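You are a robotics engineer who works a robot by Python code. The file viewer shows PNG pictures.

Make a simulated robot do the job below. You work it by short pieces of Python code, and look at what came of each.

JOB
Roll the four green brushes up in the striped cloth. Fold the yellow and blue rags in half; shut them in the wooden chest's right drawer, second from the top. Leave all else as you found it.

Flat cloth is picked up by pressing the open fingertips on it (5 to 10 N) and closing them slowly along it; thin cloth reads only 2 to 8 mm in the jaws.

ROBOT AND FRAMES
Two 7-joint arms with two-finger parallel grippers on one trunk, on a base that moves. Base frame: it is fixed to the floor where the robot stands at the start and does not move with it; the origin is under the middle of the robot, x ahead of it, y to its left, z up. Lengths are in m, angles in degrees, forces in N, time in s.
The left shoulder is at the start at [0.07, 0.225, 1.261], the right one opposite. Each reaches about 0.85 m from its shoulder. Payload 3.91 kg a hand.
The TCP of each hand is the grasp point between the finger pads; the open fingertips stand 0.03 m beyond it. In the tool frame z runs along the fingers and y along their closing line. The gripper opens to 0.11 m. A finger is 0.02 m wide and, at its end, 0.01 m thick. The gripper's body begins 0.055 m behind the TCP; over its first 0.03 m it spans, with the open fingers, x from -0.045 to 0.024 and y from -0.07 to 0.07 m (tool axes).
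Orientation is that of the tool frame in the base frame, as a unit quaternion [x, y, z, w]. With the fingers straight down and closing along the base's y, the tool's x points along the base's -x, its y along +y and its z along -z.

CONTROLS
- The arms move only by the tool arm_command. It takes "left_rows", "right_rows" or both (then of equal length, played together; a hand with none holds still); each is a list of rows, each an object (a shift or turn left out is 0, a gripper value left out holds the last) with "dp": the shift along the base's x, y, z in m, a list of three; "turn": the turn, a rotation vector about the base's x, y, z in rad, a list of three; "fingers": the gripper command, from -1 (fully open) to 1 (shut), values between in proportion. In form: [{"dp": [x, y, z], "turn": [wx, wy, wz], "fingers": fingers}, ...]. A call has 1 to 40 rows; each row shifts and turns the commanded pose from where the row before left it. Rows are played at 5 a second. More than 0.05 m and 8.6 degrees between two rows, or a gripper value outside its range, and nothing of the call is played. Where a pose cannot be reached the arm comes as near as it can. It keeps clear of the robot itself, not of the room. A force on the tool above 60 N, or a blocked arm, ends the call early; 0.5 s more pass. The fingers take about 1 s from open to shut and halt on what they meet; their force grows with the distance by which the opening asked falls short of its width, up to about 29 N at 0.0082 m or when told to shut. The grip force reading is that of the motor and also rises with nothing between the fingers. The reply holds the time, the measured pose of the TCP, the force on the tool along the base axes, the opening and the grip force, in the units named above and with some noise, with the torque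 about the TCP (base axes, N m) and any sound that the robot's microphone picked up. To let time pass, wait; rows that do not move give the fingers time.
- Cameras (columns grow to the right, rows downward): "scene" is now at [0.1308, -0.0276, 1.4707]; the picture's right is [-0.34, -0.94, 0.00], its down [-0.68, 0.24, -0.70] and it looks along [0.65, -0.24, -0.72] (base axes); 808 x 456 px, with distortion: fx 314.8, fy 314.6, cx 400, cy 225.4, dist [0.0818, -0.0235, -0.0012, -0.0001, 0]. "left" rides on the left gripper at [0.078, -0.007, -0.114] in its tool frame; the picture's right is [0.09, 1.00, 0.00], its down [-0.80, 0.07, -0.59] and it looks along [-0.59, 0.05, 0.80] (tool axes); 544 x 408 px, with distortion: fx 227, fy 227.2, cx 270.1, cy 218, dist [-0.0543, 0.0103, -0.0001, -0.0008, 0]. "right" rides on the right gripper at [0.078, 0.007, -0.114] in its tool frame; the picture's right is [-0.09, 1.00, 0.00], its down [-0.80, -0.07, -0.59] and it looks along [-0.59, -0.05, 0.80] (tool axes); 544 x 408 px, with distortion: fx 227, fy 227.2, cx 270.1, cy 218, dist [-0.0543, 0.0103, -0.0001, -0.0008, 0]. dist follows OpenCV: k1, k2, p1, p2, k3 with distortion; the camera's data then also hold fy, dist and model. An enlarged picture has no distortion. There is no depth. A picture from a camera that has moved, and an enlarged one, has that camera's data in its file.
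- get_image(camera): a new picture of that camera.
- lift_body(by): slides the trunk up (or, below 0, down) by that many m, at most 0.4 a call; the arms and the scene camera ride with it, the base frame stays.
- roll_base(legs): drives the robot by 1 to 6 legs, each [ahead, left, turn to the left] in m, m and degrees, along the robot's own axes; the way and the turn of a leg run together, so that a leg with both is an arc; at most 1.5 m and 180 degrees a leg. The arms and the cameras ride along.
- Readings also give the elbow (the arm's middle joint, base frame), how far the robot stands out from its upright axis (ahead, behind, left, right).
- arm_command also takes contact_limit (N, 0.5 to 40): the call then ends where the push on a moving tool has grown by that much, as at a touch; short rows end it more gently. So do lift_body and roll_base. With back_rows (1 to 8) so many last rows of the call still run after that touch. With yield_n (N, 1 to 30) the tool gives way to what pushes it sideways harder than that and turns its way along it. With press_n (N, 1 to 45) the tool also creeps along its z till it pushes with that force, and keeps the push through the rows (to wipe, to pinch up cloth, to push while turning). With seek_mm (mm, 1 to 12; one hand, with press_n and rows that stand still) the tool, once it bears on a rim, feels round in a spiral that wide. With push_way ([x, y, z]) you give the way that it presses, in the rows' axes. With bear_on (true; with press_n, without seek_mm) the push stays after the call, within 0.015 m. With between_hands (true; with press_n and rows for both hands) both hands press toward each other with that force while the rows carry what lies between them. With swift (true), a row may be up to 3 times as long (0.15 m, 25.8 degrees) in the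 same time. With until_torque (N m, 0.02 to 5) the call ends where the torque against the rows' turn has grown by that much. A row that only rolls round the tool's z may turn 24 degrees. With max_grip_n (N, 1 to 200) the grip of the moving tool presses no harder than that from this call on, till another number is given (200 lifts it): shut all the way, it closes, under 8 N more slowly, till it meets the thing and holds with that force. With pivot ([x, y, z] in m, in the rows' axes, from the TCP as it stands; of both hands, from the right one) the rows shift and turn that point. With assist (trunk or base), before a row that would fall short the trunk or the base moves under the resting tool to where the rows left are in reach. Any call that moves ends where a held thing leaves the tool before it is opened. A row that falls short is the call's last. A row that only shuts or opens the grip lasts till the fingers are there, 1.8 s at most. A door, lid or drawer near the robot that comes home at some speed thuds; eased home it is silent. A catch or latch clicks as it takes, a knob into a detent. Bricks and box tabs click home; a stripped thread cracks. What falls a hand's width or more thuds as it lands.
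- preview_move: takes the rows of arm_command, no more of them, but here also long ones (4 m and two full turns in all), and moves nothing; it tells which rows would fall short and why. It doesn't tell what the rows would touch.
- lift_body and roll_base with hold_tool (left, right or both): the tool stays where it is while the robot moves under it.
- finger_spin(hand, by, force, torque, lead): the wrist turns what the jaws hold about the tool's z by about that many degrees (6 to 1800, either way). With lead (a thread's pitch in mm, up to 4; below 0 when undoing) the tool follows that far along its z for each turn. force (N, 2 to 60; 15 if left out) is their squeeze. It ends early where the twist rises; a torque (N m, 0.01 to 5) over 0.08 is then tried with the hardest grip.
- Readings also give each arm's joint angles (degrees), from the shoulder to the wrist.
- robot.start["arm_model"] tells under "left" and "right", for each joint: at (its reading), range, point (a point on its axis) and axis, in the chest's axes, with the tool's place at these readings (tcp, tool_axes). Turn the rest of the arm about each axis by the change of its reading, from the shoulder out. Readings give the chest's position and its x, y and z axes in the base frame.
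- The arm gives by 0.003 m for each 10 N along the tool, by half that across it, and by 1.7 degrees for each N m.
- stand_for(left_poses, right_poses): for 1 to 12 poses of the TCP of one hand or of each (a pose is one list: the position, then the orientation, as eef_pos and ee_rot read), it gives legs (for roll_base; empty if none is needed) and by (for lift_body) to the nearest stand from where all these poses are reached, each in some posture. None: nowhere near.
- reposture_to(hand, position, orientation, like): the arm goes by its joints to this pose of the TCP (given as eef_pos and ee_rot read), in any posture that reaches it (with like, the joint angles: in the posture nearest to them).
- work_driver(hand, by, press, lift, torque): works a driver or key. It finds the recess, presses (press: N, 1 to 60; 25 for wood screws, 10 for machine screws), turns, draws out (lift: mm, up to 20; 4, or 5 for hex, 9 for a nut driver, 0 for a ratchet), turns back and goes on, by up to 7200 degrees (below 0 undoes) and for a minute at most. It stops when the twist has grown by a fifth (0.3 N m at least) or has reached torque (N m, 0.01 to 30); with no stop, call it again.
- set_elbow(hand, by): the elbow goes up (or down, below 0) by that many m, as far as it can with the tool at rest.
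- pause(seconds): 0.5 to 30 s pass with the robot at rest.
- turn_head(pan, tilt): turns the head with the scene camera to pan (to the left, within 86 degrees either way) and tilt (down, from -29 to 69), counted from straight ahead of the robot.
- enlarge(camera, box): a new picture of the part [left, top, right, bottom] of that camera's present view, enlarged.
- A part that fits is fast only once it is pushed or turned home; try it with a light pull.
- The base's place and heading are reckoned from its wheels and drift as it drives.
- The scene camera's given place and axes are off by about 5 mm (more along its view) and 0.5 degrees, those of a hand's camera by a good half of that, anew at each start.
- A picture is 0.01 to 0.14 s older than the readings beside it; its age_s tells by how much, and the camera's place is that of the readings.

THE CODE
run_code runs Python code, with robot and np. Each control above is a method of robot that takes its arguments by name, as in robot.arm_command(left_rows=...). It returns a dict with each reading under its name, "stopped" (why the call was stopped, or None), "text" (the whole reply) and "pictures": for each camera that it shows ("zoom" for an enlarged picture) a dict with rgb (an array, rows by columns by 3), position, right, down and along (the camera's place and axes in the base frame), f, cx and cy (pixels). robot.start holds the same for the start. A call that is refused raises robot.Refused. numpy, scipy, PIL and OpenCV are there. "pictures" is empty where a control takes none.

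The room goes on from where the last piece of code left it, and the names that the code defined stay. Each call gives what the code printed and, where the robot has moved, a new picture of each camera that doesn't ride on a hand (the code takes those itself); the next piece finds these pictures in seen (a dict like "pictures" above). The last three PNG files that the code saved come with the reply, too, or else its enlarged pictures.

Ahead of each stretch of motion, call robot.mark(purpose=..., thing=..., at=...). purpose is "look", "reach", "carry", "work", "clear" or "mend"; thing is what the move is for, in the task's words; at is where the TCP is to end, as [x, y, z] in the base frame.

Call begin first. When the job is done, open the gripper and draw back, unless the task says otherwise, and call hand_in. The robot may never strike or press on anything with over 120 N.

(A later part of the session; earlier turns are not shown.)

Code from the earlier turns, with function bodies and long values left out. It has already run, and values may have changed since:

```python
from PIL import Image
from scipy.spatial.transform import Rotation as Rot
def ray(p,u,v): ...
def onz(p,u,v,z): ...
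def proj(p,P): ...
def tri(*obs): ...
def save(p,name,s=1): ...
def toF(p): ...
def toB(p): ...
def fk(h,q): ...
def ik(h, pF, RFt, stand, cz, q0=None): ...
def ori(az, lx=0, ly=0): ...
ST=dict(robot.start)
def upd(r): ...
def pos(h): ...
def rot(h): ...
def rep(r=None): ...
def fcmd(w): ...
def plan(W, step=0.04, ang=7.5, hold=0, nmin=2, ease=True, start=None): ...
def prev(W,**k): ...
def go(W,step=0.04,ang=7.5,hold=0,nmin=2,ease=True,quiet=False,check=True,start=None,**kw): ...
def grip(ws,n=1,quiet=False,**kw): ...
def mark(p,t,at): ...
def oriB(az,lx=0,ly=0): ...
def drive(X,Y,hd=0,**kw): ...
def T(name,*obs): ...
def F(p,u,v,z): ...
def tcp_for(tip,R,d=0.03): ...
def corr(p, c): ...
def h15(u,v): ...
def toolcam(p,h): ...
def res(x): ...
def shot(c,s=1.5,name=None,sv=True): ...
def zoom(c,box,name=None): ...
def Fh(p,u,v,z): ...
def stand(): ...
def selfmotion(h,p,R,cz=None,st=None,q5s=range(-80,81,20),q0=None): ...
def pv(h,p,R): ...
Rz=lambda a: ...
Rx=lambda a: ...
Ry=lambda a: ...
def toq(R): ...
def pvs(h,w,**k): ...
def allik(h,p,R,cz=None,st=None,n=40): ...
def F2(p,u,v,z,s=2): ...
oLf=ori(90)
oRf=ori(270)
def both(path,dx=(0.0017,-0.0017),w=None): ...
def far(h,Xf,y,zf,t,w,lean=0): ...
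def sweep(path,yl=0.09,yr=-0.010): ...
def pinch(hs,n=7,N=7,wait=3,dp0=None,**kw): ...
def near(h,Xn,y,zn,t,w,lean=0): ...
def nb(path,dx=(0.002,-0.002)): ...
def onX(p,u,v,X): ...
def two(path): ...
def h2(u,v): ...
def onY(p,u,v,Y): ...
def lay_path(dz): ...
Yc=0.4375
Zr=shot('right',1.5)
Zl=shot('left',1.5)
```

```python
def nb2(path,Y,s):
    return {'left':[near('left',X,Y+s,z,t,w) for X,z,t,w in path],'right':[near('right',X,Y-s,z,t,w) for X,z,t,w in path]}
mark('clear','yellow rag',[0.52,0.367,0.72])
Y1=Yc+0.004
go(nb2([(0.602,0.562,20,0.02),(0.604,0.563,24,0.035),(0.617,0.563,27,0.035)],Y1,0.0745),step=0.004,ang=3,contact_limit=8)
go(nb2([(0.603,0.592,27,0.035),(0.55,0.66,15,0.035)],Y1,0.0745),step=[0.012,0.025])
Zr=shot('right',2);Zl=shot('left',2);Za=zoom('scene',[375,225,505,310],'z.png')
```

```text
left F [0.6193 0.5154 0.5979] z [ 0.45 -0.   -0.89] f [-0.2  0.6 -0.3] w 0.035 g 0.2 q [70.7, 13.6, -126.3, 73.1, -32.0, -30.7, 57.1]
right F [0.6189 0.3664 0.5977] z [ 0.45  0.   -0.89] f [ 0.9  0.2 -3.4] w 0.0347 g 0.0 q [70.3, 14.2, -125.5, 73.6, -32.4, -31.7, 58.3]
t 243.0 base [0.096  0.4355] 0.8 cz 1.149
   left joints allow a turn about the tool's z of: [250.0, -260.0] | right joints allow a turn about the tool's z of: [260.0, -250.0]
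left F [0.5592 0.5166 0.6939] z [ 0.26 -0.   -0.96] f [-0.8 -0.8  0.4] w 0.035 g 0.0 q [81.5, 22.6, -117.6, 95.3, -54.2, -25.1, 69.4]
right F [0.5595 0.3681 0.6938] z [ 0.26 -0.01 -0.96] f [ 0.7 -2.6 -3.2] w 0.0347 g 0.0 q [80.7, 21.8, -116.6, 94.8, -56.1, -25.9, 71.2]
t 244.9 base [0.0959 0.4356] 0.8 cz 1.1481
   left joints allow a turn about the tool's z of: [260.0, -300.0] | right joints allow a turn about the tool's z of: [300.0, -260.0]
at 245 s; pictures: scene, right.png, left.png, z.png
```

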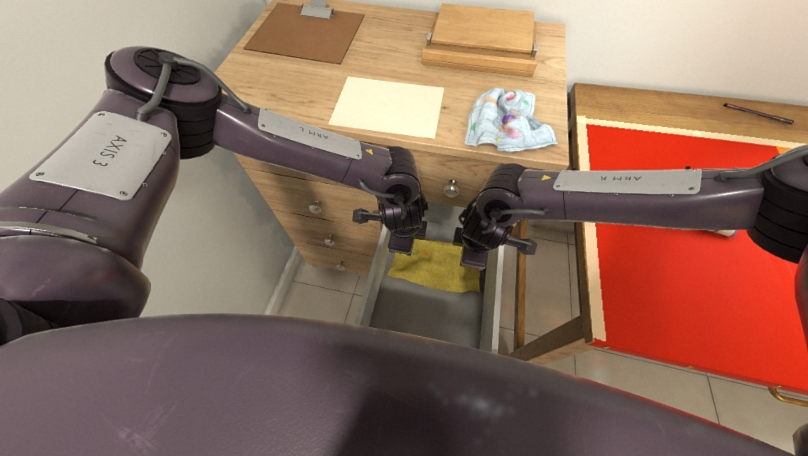

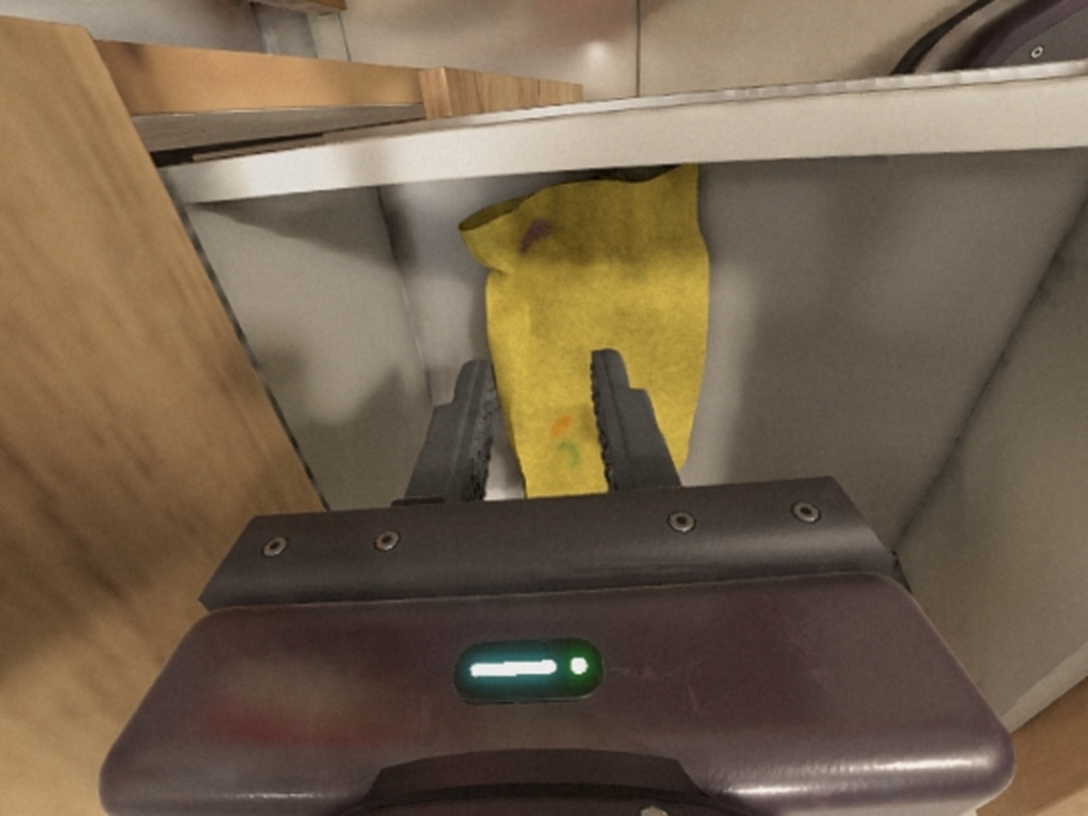

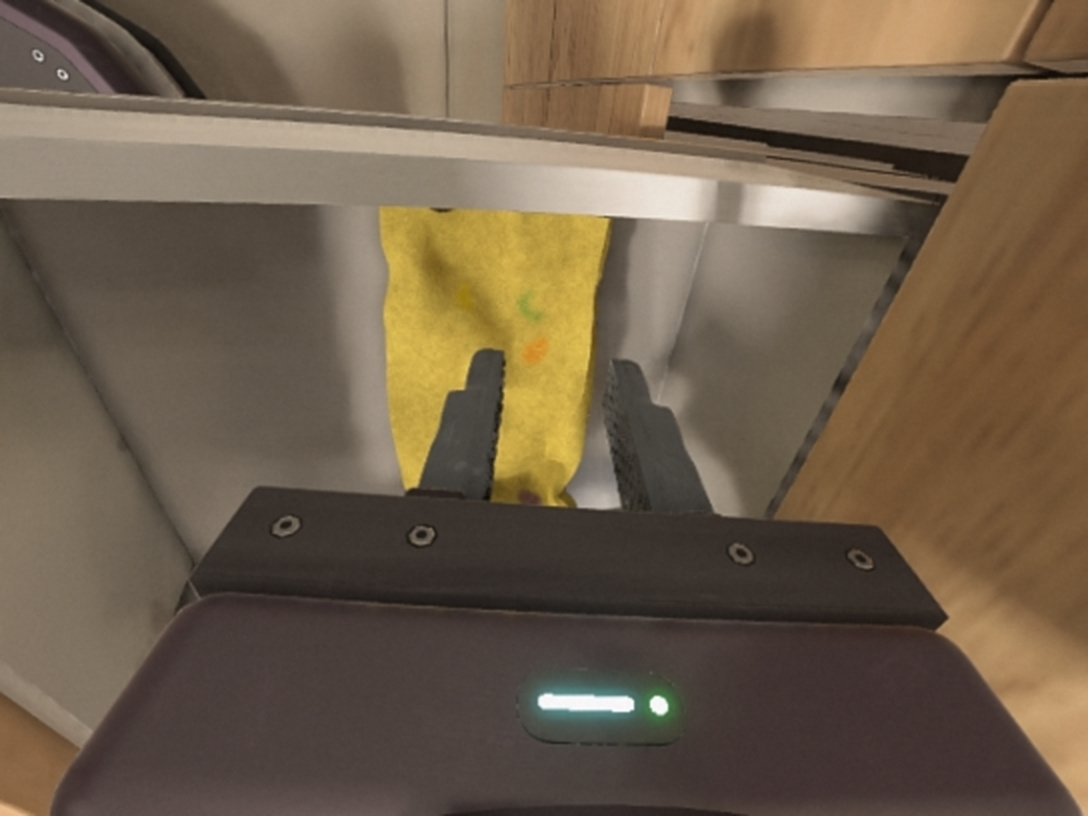

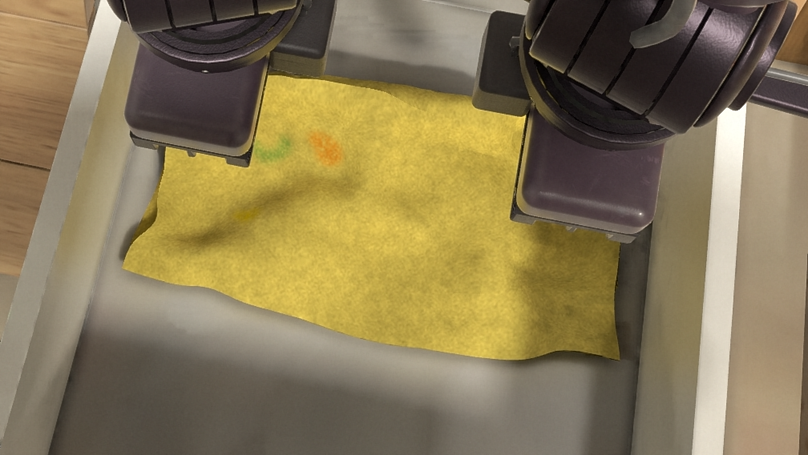

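```python
for z in (0.547,):
    print('R cam edge',[F2(Zr,u,v,z).round(3) for u,v in ((697,166),(709,280),(700,380),(683,470))])
    print('R cam fold',[F2(Zr,u,v,z+0.004).round(3) for u,v in ((459,227),(487,290),(497,380),(526,495))])
    print('L cam edge',[F2(Zl,u,v,z).round(3) for u,v in ((380,210),(387,280),(387,380),(404,490))])
    print('L cam fold',[F2(Zl,u,v,z+0.004).round(3) for u,v in ((609,220),(594,310),(588,420),(563,487))])
T('orange',(Zr,*h2(561,427)),(Zl,*h2(536,350)));T('green',(Zr,*h2(570,453)),(Zl,*h2(528,305)));T('purple',(Zr,*h2(535,236)),(Zl,*h2(530,496)))
print('corners',F(Za,122,267,0.547),F(Za,620,359,0.547))
a=zoom('right',[215,70,365,160],'right.png');b=zoom('scene',[382,245,422,285],'z1.png');c=zoom('scene',[455,255,495,300],'z2.png')
```

```text
R cam edge [array([0.517, 0.315, 0.547]), array([0.505, 0.37 , 0.547]), array([0.504, 0.431, 0.547]), array([0.507, 0.504, 0.547])]
R cam fold [array([0.643, 0.338, 0.551]), array([0.633, 0.374, 0.551]), array([0.636, 0.436, 0.551]), array([0.627, 0.543, 0.551])]
L cam edge [array([0.51 , 0.545, 0.547]), array([0.51 , 0.511, 0.547]), array([0.505, 0.451, 0.547]), array([0.507, 0.36 , 0.547])]
L cam fold [array([0.628, 0.546, 0.551]), array([0.628, 0.495, 0.551]), array([0.638, 0.413, 0.551]), array([0.628, 0.349, 0.551])]
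orange [0.5932 0.4706 0.5529] [0.0005, 0.0005]
green [0.5883 0.4971 0.5478] [0.0005, 0.0005]
purple [0.6    0.3441 0.5515] [0.001, 0.001]
corners [0.5115 0.5553 0.547 ] [0.5195 0.3109 0.547 ]
at 245 s; pictures: right.png, z1.png, z2.png
```

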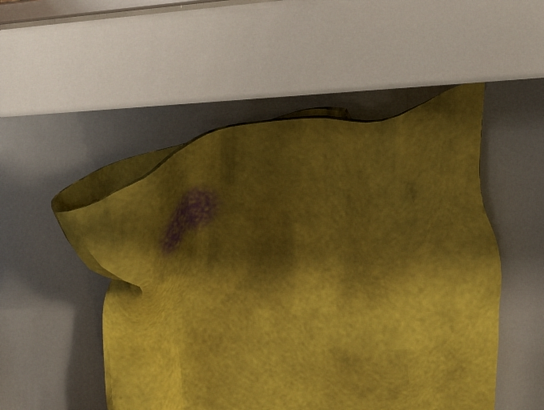

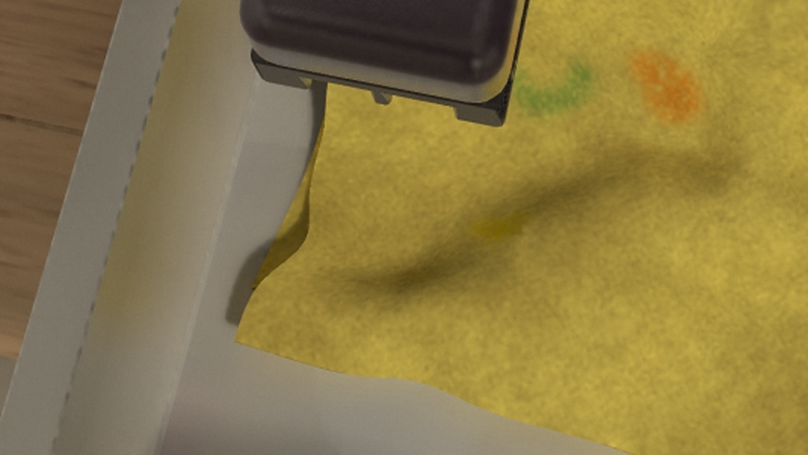

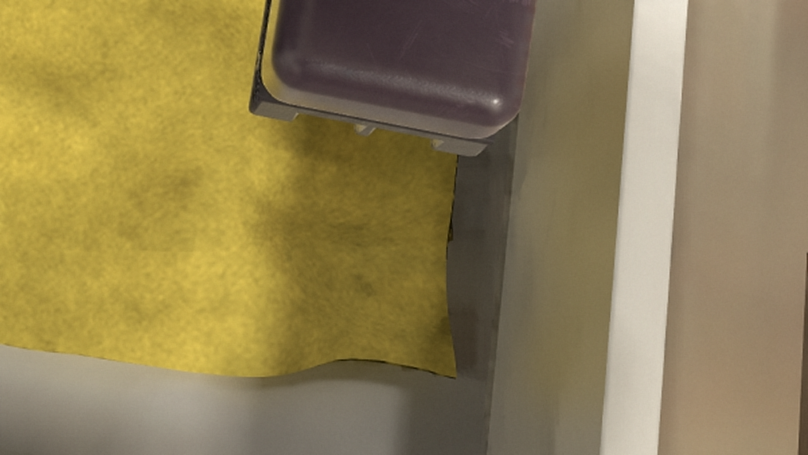

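```python
b=zoom('scene',[382,245,422,285]);c=zoom('scene',[455,255,495,300])
print('left upper',F(b,236,341,0.55),'left lower (last seen)',F(b,251,288,0.542))
print('right upper',F(c,457,378,0.55),'right lower',F(c,453,241,0.542),F(a,347,108,0.542))
T('right lower',(c,453,241),(a,347,108))
def enh(p,name,g=0.55):
    im=np.array(p['rgb']).astype(float)/255;im=np.clip(im/np.percentile(im,98),0,1)**g;Image.fromarray((im*255).astype(np.uint8)).save(name)
enh(zoom('right',[270,72,360,112]),'e1.png');enh(zoom('left',[185,95,315,125]),'e2.png')
```

```text
left upper [0.5096 0.5545 0.55  ] left lower (last seen) [0.5262 0.5553 0.542 ]
right upper [0.5175 0.3114 0.55  ] right lower [0.5572 0.3147 0.542 ] [0.5522 0.3182 0.542 ]
right lower [0.5508 0.3169 0.5564] [0.0004, 0.0004]
at 245 s; pictures: e1.png, e2.png
```

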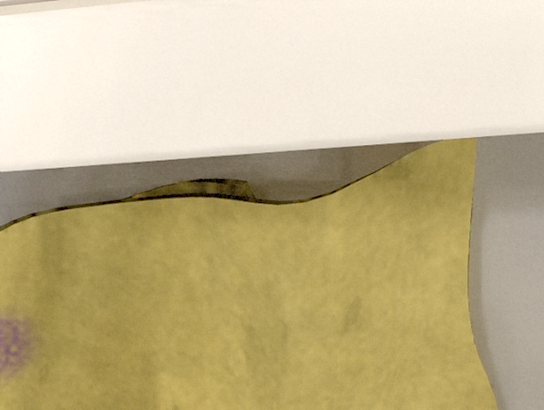

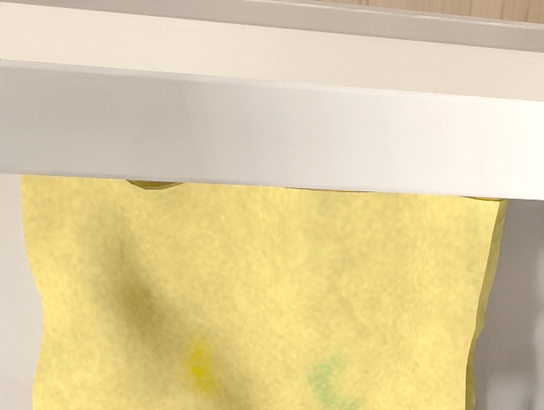

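```python
T('loop tip',(Zr,*h2(459,228)),(Zl,*h2(575,503)))
T('dimple',(Zr,*h2(503,272)),(Zl,*h2(555,487)))
enh(zoom('left',[240,225,300,262]),'e2.png',0.8);enh(zoom('right',[220,85,290,150]),'e1.png',0.8)
```

```text
loop tip [0.6385 0.3365 0.5586] [0.0012, 0.0012]
dimple [0.6166 0.3604 0.5614] [0.0, 0.0]
at 245 s; pictures: e2.png, e1.png
```

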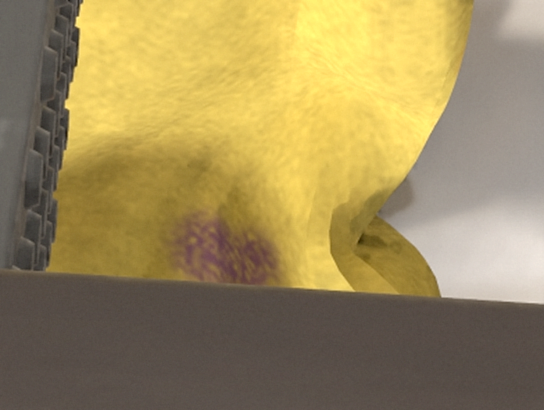

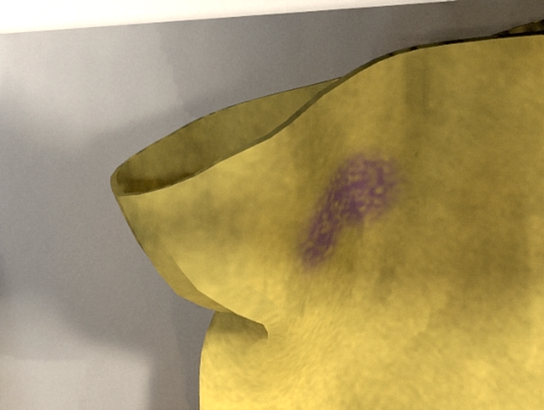

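```python
oS=Ry(-25)@Rx(-10)@oRf
mark('work','yellow rag',tcp_for([0.637,0.352,0.555],oS))
go({'right':[(tcp_for([0.585,0.356,0.60],oS),oS,0.006),(tcp_for([0.596,0.352,0.568],oS),oS,0.004)]},step=[0.025,0.012],quiet=True)
r=go({'right':[(tcp_for([0.604,0.352,0.557],oS),oS),(tcp_for([0.637,0.352,0.555],oS),oS)]},step=0.005,contact_limit=6)
Za=zoom('scene',[375,225,505,310],'z.png');Zl=shot('left',2)
```

```text
left F [0.5593 0.5169 0.694 ] z [ 0.26 -0.   -0.96] f [-0.5 -0.7  0.2] w 0.035 g 0.1 q [81.4, 22.6, -117.6, 95.3, -54.2, -25.1, 69.4]
right F [0.6247 0.3571 0.5815] z [ 0.42 -0.17 -0.89] f [-0.3 -0.9 -1.3] w 0.0038 g 0.0 q [67.5, 5.6, -125.5, 61.8, -44.4, -30.8, 64.3]
t 249.8 base [0.096  0.4355] 0.8 cz 1.1484
   right joints allow a turn about the tool's z of: [260.0, -250.0]
at 250 s; pictures: scene, z.png, left.png
```

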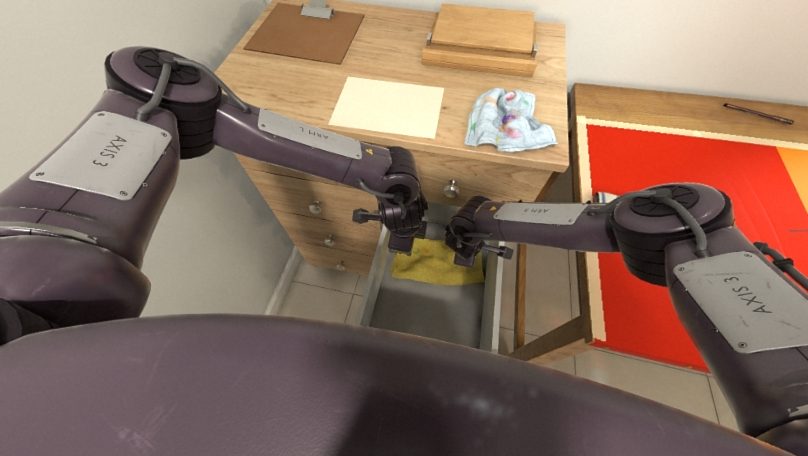

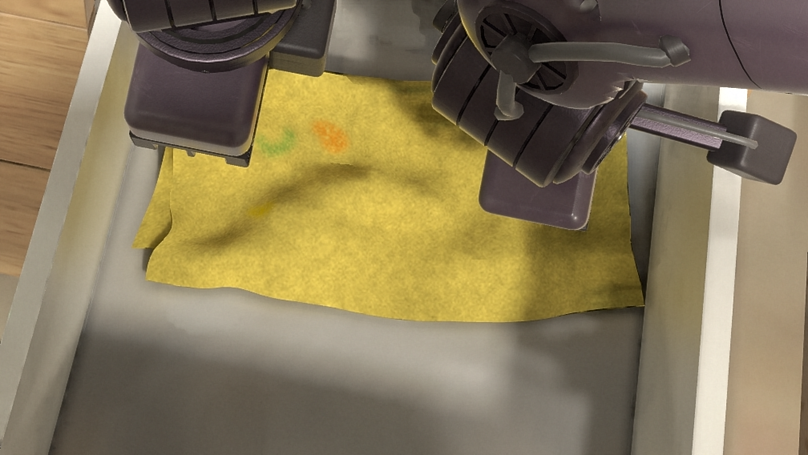

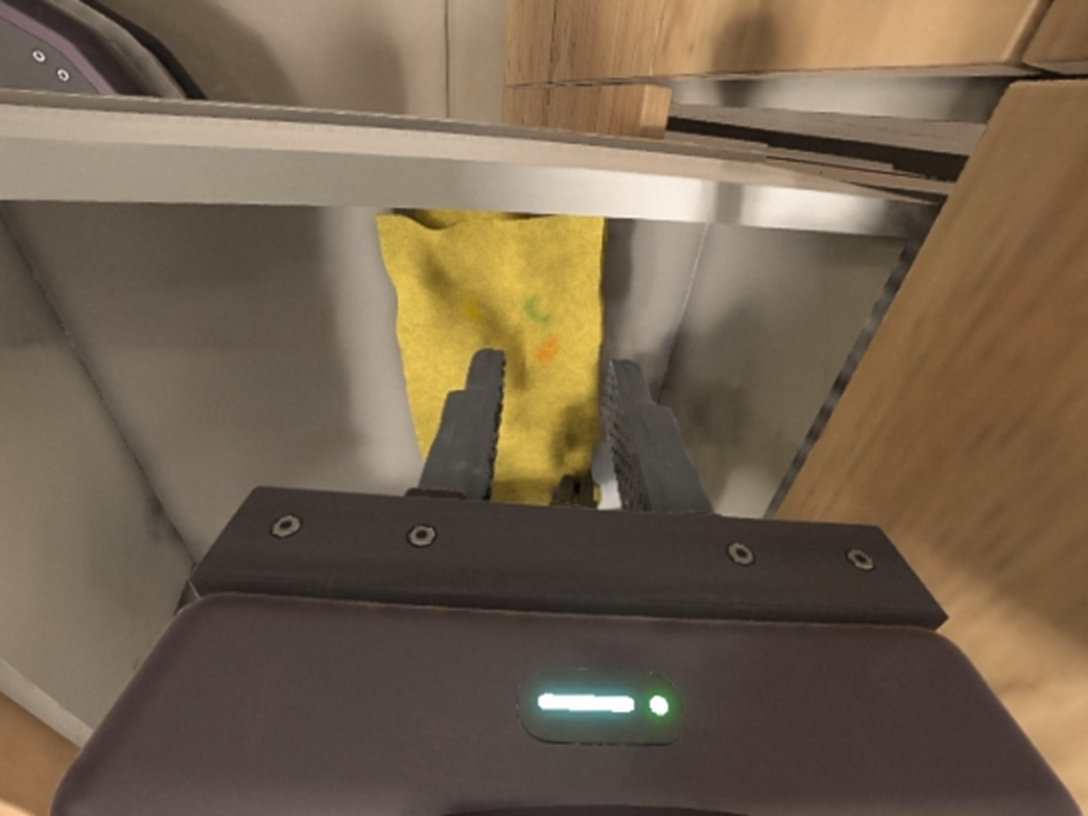

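```python
mark('clear','yellow rag',[0.55,0.36,0.72])
go({'right':[(tcp_for([0.626,0.354,0.585],oS),oS),(tcp_for([0.56,0.36,0.69],Ry(-15)@oRf),Ry(-15)@oRf,0.04)]},step=[0.012,0.03])
Zr=shot('right',2);Za=zoom('scene',[375,225,505,310],'z.png');enh(zoom('right',[215,70,365,160]),'e1.png',0.7)
print('left upper',F(Za,146,280,0.55),'left lower',F(Za,132,247,0.543),'right upper',F(Za,645,306,0.55))
Zb=zoom('scene',[440,65,580,170],'blue.png')
```

```text
left F [0.5594 0.5167 0.6939] z [ 0.26 -0.   -0.96] f [-0.7 -0.7  0.4] w 0.035 g 0.0 q [81.5, 22.6, -117.6, 95.3, -54.2, -25.1, 69.4]
right F [0.5518 0.3602 0.7191] z [ 0.26 -0.   -0.97] f [ 0.2 -1.6 -3.5] w 0.0403 g 0.0 q [84.2, 24.5, -116.3, 100.3, -58.6, -24.8, 74.1]
t 251.9 base [0.096  0.4355] 0.8 cz 1.1479
   right joints allow a turn about the tool's z of: [110.0, -260.0]
left upper [0.5064 0.5419 0.55  ] left lower [0.5243 0.5536 0.543 ] right upper [0.5476 0.3024 0.55  ]
at 252 s; pictures: scene, z.png, e1.png, blue.png
```

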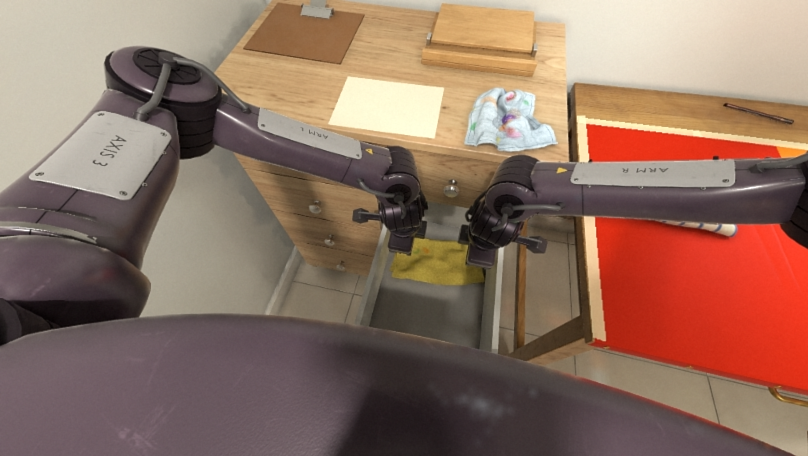

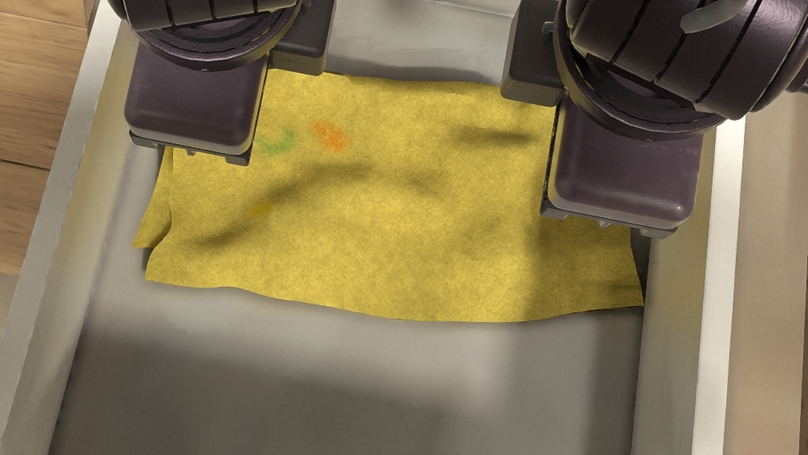

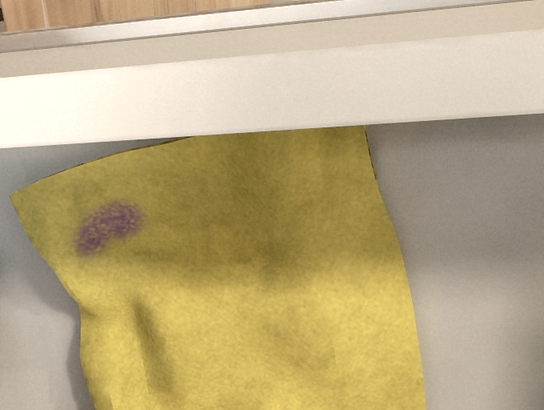

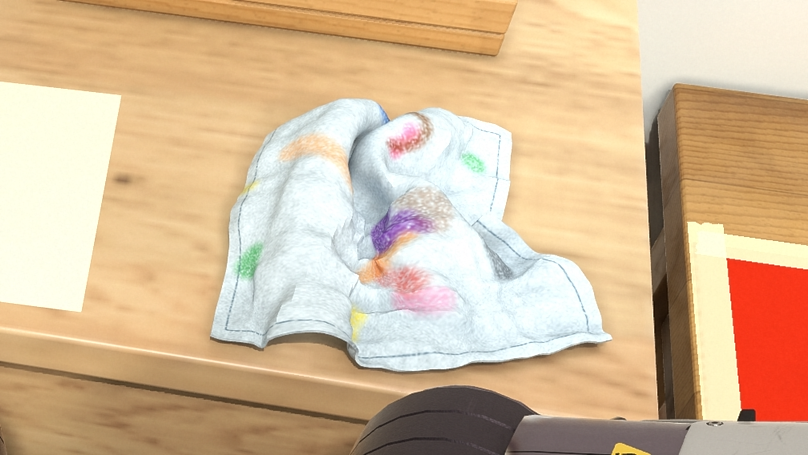

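```python
print(pos('left'),pos('right'))
S=shot('scene',2)
```

```text
[0.5594 0.5167 0.6939] [0.5518 0.3602 0.7191]
at 252 s; pictures: scene.png
```

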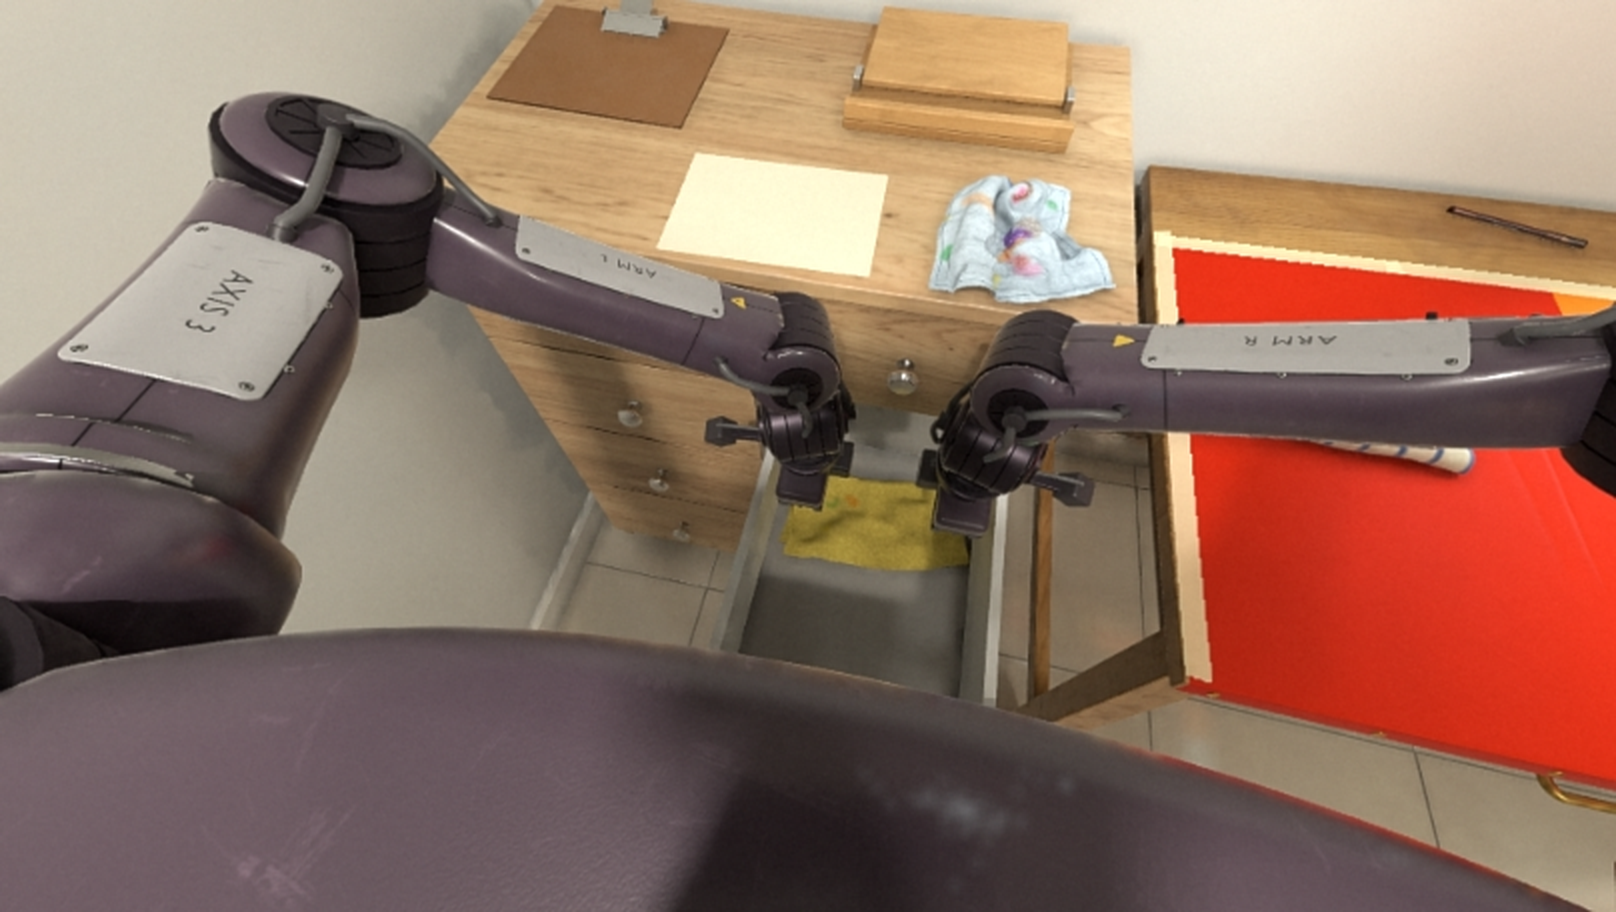

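```python
Zb=zoom('scene',[445,70,580,165],'zb.png')
print(Zb['rgb'].shape)
print(toF(S['position']))
```

```text
(455, 808, 3)
[0.222  0.4515 1.3373]
at 252 s; pictures: zb.png
```

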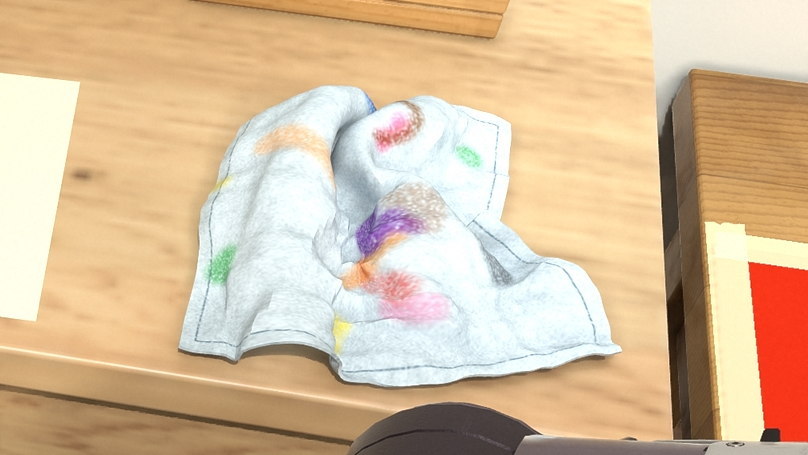

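```python
for n,(u,v) in dict(NL=(179,349),NLa=(238,362),arch=(290,345),a2=(338,378),a3=(400,388),a4=(520,372),NR=(621,350),NR2=(600,295),NR3=(560,260),FR=(511,123),FR2=(502,215),L2=(198,230),L3=(240,130),top=(335,87),pap=(37,320),pap2=(79,82),ease=(497,38),edge=(0,347),edge2=(390,412),right=(672,430),right2=(652,30)).items():
    print(n,F(Zb,u,v,0.899))
Z1=zoom('scene',[460,120,515,160],'z1.png');Z2=zoom('scene',[510,115,565,160],'z2.png')
```

```text
NL [0.6662 0.432  0.899 ]
NLa [0.6644 0.409  0.899 ]
arch [0.6778 0.3903 0.899 ]
a2 [0.6646 0.3709 0.899 ]
a3 [0.6647 0.3476 0.899 ]
a4 [0.6832 0.3033 0.899 ]
NR [0.7034 0.2655 0.899 ]
NR2 [0.732  0.2732 0.899 ]
NR3 [0.7485 0.2887 0.899 ]
FR [0.8289 0.3096 0.899 ]
FR2 [0.77  0.312 0.899]
L2 [0.7336 0.4327 0.899 ]
L3 [0.7987 0.4225 0.899 ]
top [0.8361 0.3851 0.899 ]
pap [0.6692 0.4882 0.899 ]
pap2 [0.8148 0.4948 0.899 ]
ease [0.886  0.3169 0.899 ]
edge [0.6519 0.4997 0.899 ]
edge2 [0.6517 0.3506 0.899 ]
right [0.666  0.2476 0.899 ]
right2 [0.9071 0.2491 0.899 ]
at 252 s; pictures: z1.png, z2.png
```

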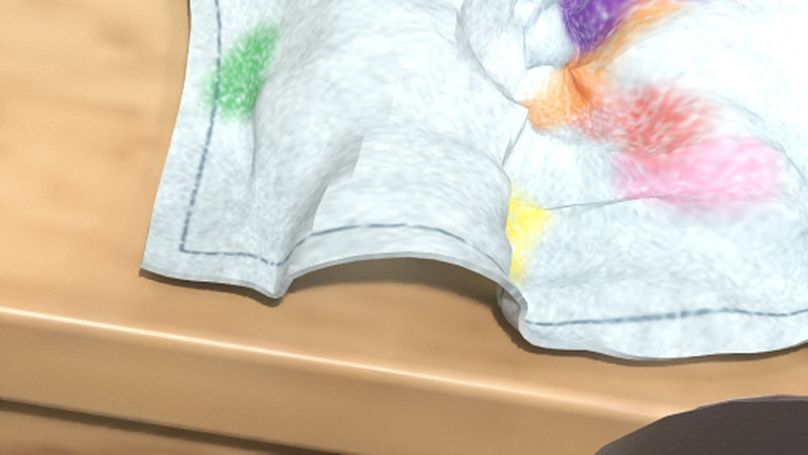

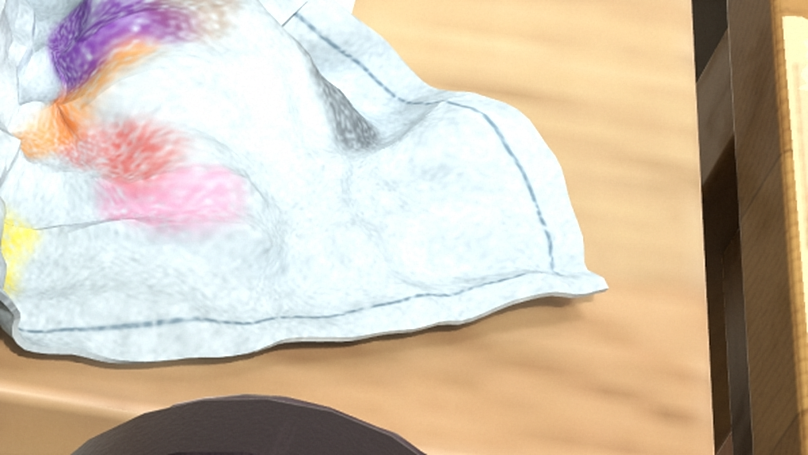

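```python
def poseB(p,R):
    Rb=np.stack([toB(R[:,i]) for i in range(3)],1)
    return toB(p).tolist()+Rot.from_matrix(Rb).as_quat().tolist()
for t in (0,15,30):
    Lp=[poseB([0.696,0.42,0.931],ori(98)),poseB([0.85,0.45,1.13],Ry(-t)@oLf),poseB([0.68,0.45,0.94],oLf),poseB([0.77,0.43,0.93],oLf)]
    Rp=[poseB([0.717,0.292,0.931],ori(282)),poseB([0.85,0.28,1.13],Ry(-t)@oRf),poseB([0.68,0.28,0.94],oRf),poseB([0.77,0.30,0.93],oRf)]
    r=robot.stand_for(left_poses=Lp,right_poses=Rp);print(t,r['text'][:400])
print({k:v for k,v in ST.items() if 'joint' in k or 'chest' in k})
```

```text
0 legs: [[0.225, 0.0, 0.0], [0.0, 0.0, -15.0]]
by: 0.1
15 legs: [[0.15, -0.075, 0.0]]
by: 0.0
30 legs: [[0.15, -0.075, 0.0]]
by: 0.0
{'left_joint angles': [81.5, 22.6, -117.6, 95.3, -54.2, -25.1, 69.4], 'right_joint angles': [84.2, 24.5, -116.3, 100.3, -58.6, -24.8, 74.1], 'chest position': [0.2285, 0.3847, 1.1479], 'chest axes': [[0.9576, -0.2882, -0.0045], [0.2882, 0.9576, -0.0001], [0.0043, -0.0012, 1.0]], "left joints allow a turn about the tool's z of": [260.0, -300.0], "right joints allow a turn about the tool's z of": [110.0, -260.0]}
at 252 s; pictures: scene
```

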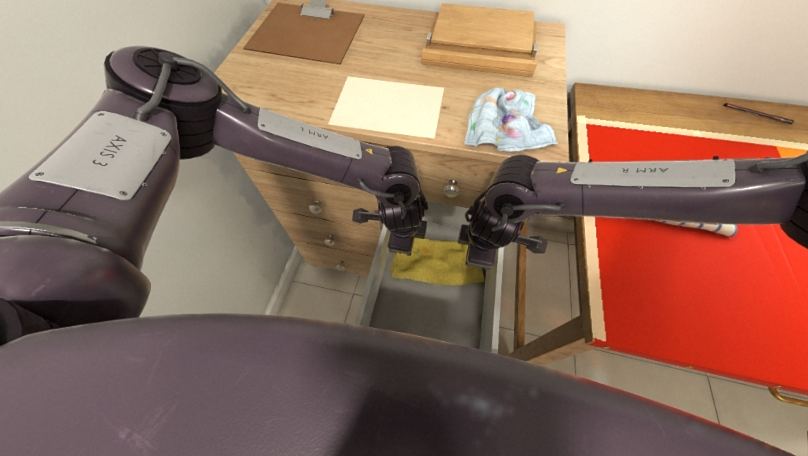

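```python
def reach(h,p,R,dz=0.28,dy=0,dx=0):
    p=np.array(p,float)-[dx,dy,dz]
    d=toB(p-pos(h));tv=toB(Rot.from_matrix(R@rot(h).T).as_rotvec())
    t=robot.preview_move(**{h+'_rows':[{'dp':d.tolist(),'turn':tv.tolist()}]})['text']
    return 'every row is in reach' in t,t
for h,o,Y in (('left',oLf,0.45),('right',oRf,0.28)):
  for zt in (0.90,1.11):
    for t in (0,15,30,45):
        R=Ry(-t)@o;res=[]
        for X in (0.70,0.74,0.78,0.82,0.86):
            ok,tx=reach(h,tcp_for([X,Y,zt],R),R);res.append(int(ok))
        print(h,zt,t,res)
print(tx[:500])
print([ (k,v) for k,v in ST.items() if 'stand' in k or 'out' in k or 'elbow' in k])
```

```text
left 0.9 0 [1, 0, 0, 0, 0]
left 0.9 15 [1, 1, 0, 0, 0]
left 0.9 30 [1, 1, 1, 0, 0]
left 0.9 45 [1, 1, 1, 1, 0]
left 1.11 0 [1, 1, 1, 0, 0]
left 1.11 15 [1, 1, 1, 1, 0]
left 1.11 30 [1, 1, 1, 1, 1]
left 1.11 45 [1, 1, 1, 1, 1]
right 0.9 0 [1, 1, 0, 0, 0]
right 0.9 15 [1, 1, 1, 0, 0]
right 0.9 30 [1, 1, 1, 1, 0]
right 0.9 45 [1, 1, 1, 1, 1]
right 1.11 0 [1, 1, 1, 0, 0]
right 1.11 15 [1, 1, 1, 1, 0]
right 1.11 30 [1, 1, 1, 1, 1]
right 1.11 45 [1, 1, 1, 1, 1]
every row is in reach
[('left_elbow', [0.651, 0.596, 1.097]), ('right_elbow', [0.461, -0.033, 1.111]), ('stands out', [0.5, 0.26, 0.4, 0.41]), ("left joints allow a turn about the tool's z of", [260.0, -300.0]), ("right joints allow a turn about the tool's z of", [110.0, -260.0])]
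at 252 s; pictures: scene
```

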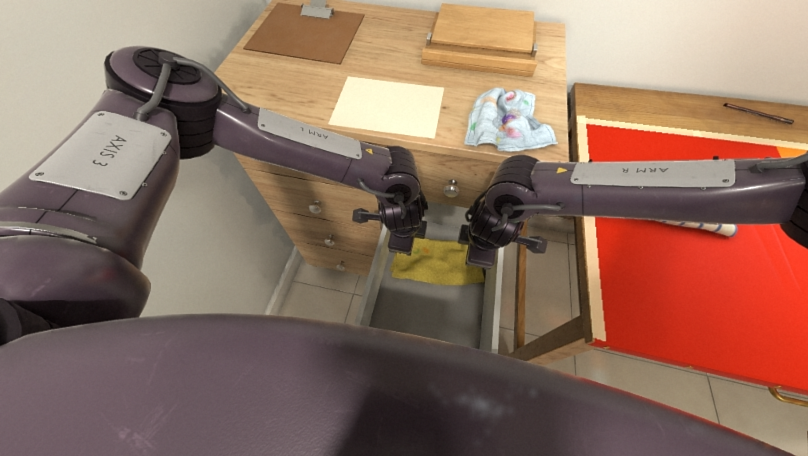

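```python
for dz in (0.08,0.14,0.20):
  for dy in (0,-0.07):
    out=[]
    for h,o,Y,Ym in (('left',oLf,0.45,0.435),('right',oRf,0.28,0.295)):
        res=[]
        for X,YY,zt,t in ((0.70,0.42 if h=='left' else 0.29,0.9,0),(0.76,Ym,0.9,0),(0.78,Ym,0.9,0),(0.86,Y,1.11,30),(0.86,Y,1.11,20),(0.80,Y,1.14,15),(0.6,Ym,1.05,0),(0.58,Ym,0.96,0)):
            R=Ry(-t)@o;ok,tx=reach(h,tcp_for([X,YY,zt],R),R,dz=dz,dy=dy);res.append(int(ok))
        out.append(res)
    print(dz,dy,out)
```

```text
0.08 0 [[1, 0, 0, 1, 1, 0, 1, 1], [1, 1, 0, 1, 1, 1, 1, 1]]
0.08 -0.07 [[1, 1, 1, 1, 1, 1, 1, 1], [1, 1, 0, 1, 0, 1, 1, 1]]
0.14 0 [[1, 1, 0, 1, 1, 1, 1, 1], [1, 1, 0, 1, 1, 1, 1, 1]]
0.14 -0.07 [[1, 1, 1, 1, 1, 1, 1, 1], [1, 0, 0, 1, 1, 1, 1, 1]]
0.2 0 [[1, 0, 0, 1, 1, 1, 1, 1], [1, 0, 1, 1, 1, 1, 1, 1]]
0.2 -0.07 [[1, 1, 0, 1, 1, 1, 1, 1], [1, 0, 0, 1, 1, 1, 1, 1]]
at 252 s; pictures: scene
```

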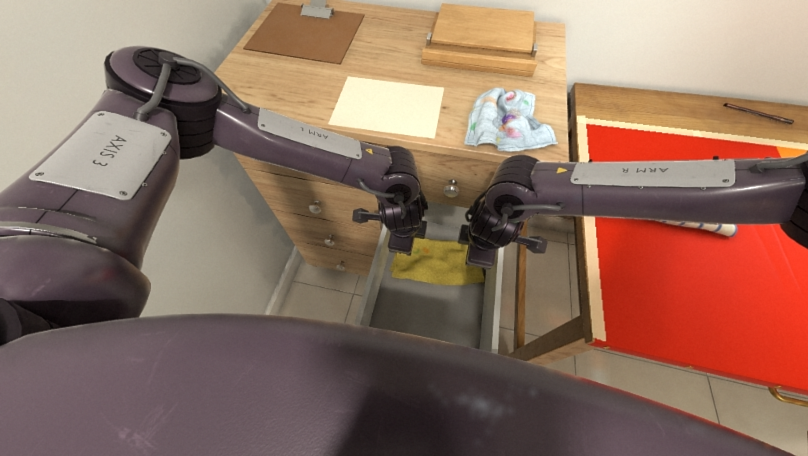

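```python
PL=shot('left',2,sv=False);PR=shot('right',2,sv=False)
for p,n in ((PL,'l.png'),(PR,'r.png')):
    im=np.array(p['rgb']).astype(float)/255;im=np.clip(im/np.percentile(im,98),0,1)**0.6
    Image.fromarray((im*255).astype(np.uint8)).resize((1088,816),Image.LANCZOS).save(n)
```

```text
at 252 s; pictures: l.png, r.png
```

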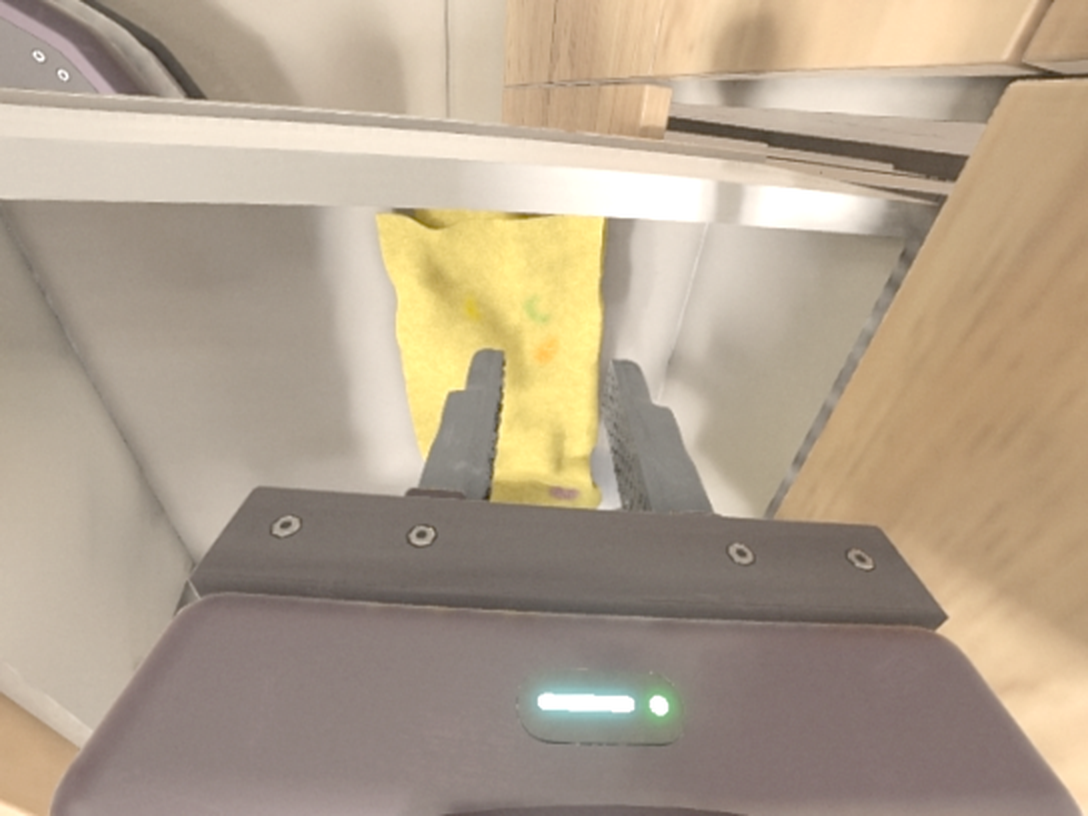

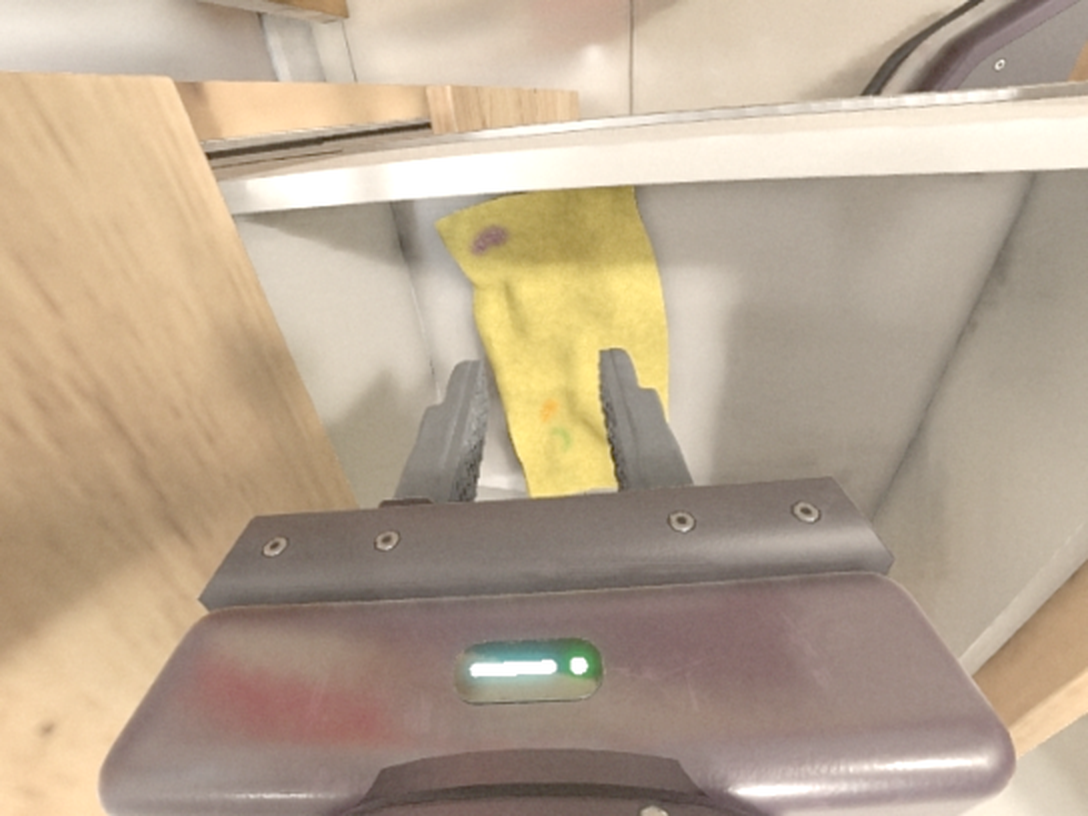

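```python
for t in (-60,-30):
  R=Ry(-t)@oRf
  for X in (0.30,0.27,0.24,0.21,0.18,0.15):
    ok,tx=reach('right',tcp_for([X,0.42,0.58],R),R,dz=0);print(t,X,ok,tx[:170] if not ok else '')
print(toF(ST['chest position']))
```

```text
-60 0.3 False right hand would fall short: row 1 (row 1: the arm would meet the other arm; short by 0.02 m and 6.0 degrees; the last pose is in reach with the trunk moved by -0.15 m; w
-60 0.27 True 
-60 0.24 True 
-60 0.21 True 
-60 0.18 True 
-60 0.15 True 
-30 0.3 True 
-30 0.27 True 
-30 0.24 True 
-30 0.21 True 
-30 0.18 True 
-30 0.15 True 
[0.1022 0.4356 1.1479]
at 252 s; pictures: scene
```

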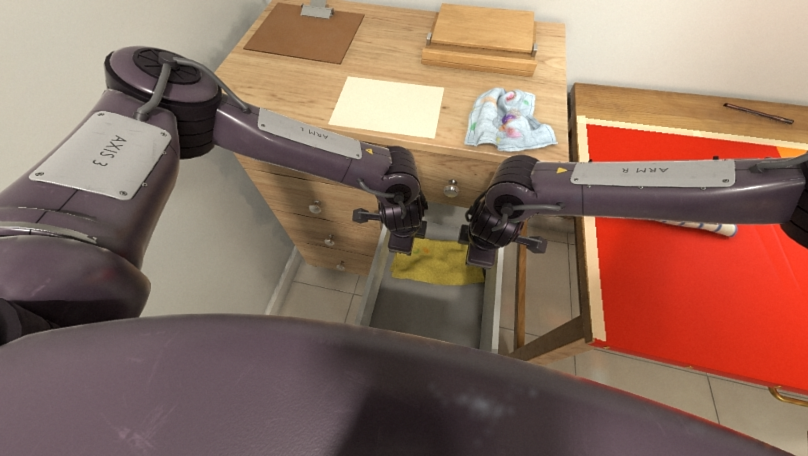

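```python
for t in (-60,-30):
  R=Ry(-t)@oRf
  for z in (0.58,0.68):
   for X in (0.15,0.12,0.09,0.06,0.03):
    ok,tx=reach('right',tcp_for([X,0.42,z],R),R,dz=0);print(t,z,X,ok,tx[36:130] if not ok else '')
```

```text
-60 0.58 0.15 True 
-60 0.58 0.12 True 
-60 0.58 0.09 True 
-60 0.58 0.06 True 
-60 0.58 0.03 False row 1: the arm would meet the robot's body; short by 0.032 m and 5.0 degrees; no clear posture
-60 0.68 0.15 True 
-60 0.68 0.12 True 
-60 0.68 0.09 True 
-60 0.68 0.06 True 
-60 0.68 0.03 False row 1: the arm would meet the robot's body; short by 0.031 m and 5.0 degrees; no clear posture
-30 0.58 0.15 True 
-30 0.58 0.12 True 
-30 0.58 0.09 True 
-30 0.58 0.06 False row 1: the arm would meet the robot's body; short by 0.012 m and 1.0 degrees; no clear posture
-30 0.58 0.03 False row 1: the arm would meet the robot's body; short by 0.042 m and 4.0 degrees; no clear posture
-30 0.68 0.15 True 
-30 0.68 0.12 True 
-30 0.68 0.09 True 
-30 0.68 0.06 False row 1: the arm would meet the robot's body; short by 0.084 m and 7.0 degrees; no clear posture
-30 0.68 0.03 False row 1: the arm would meet the robot's body; short by 0.149 m and 13.0 degrees; no clear postur
at 252 s; pictures: scene
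```

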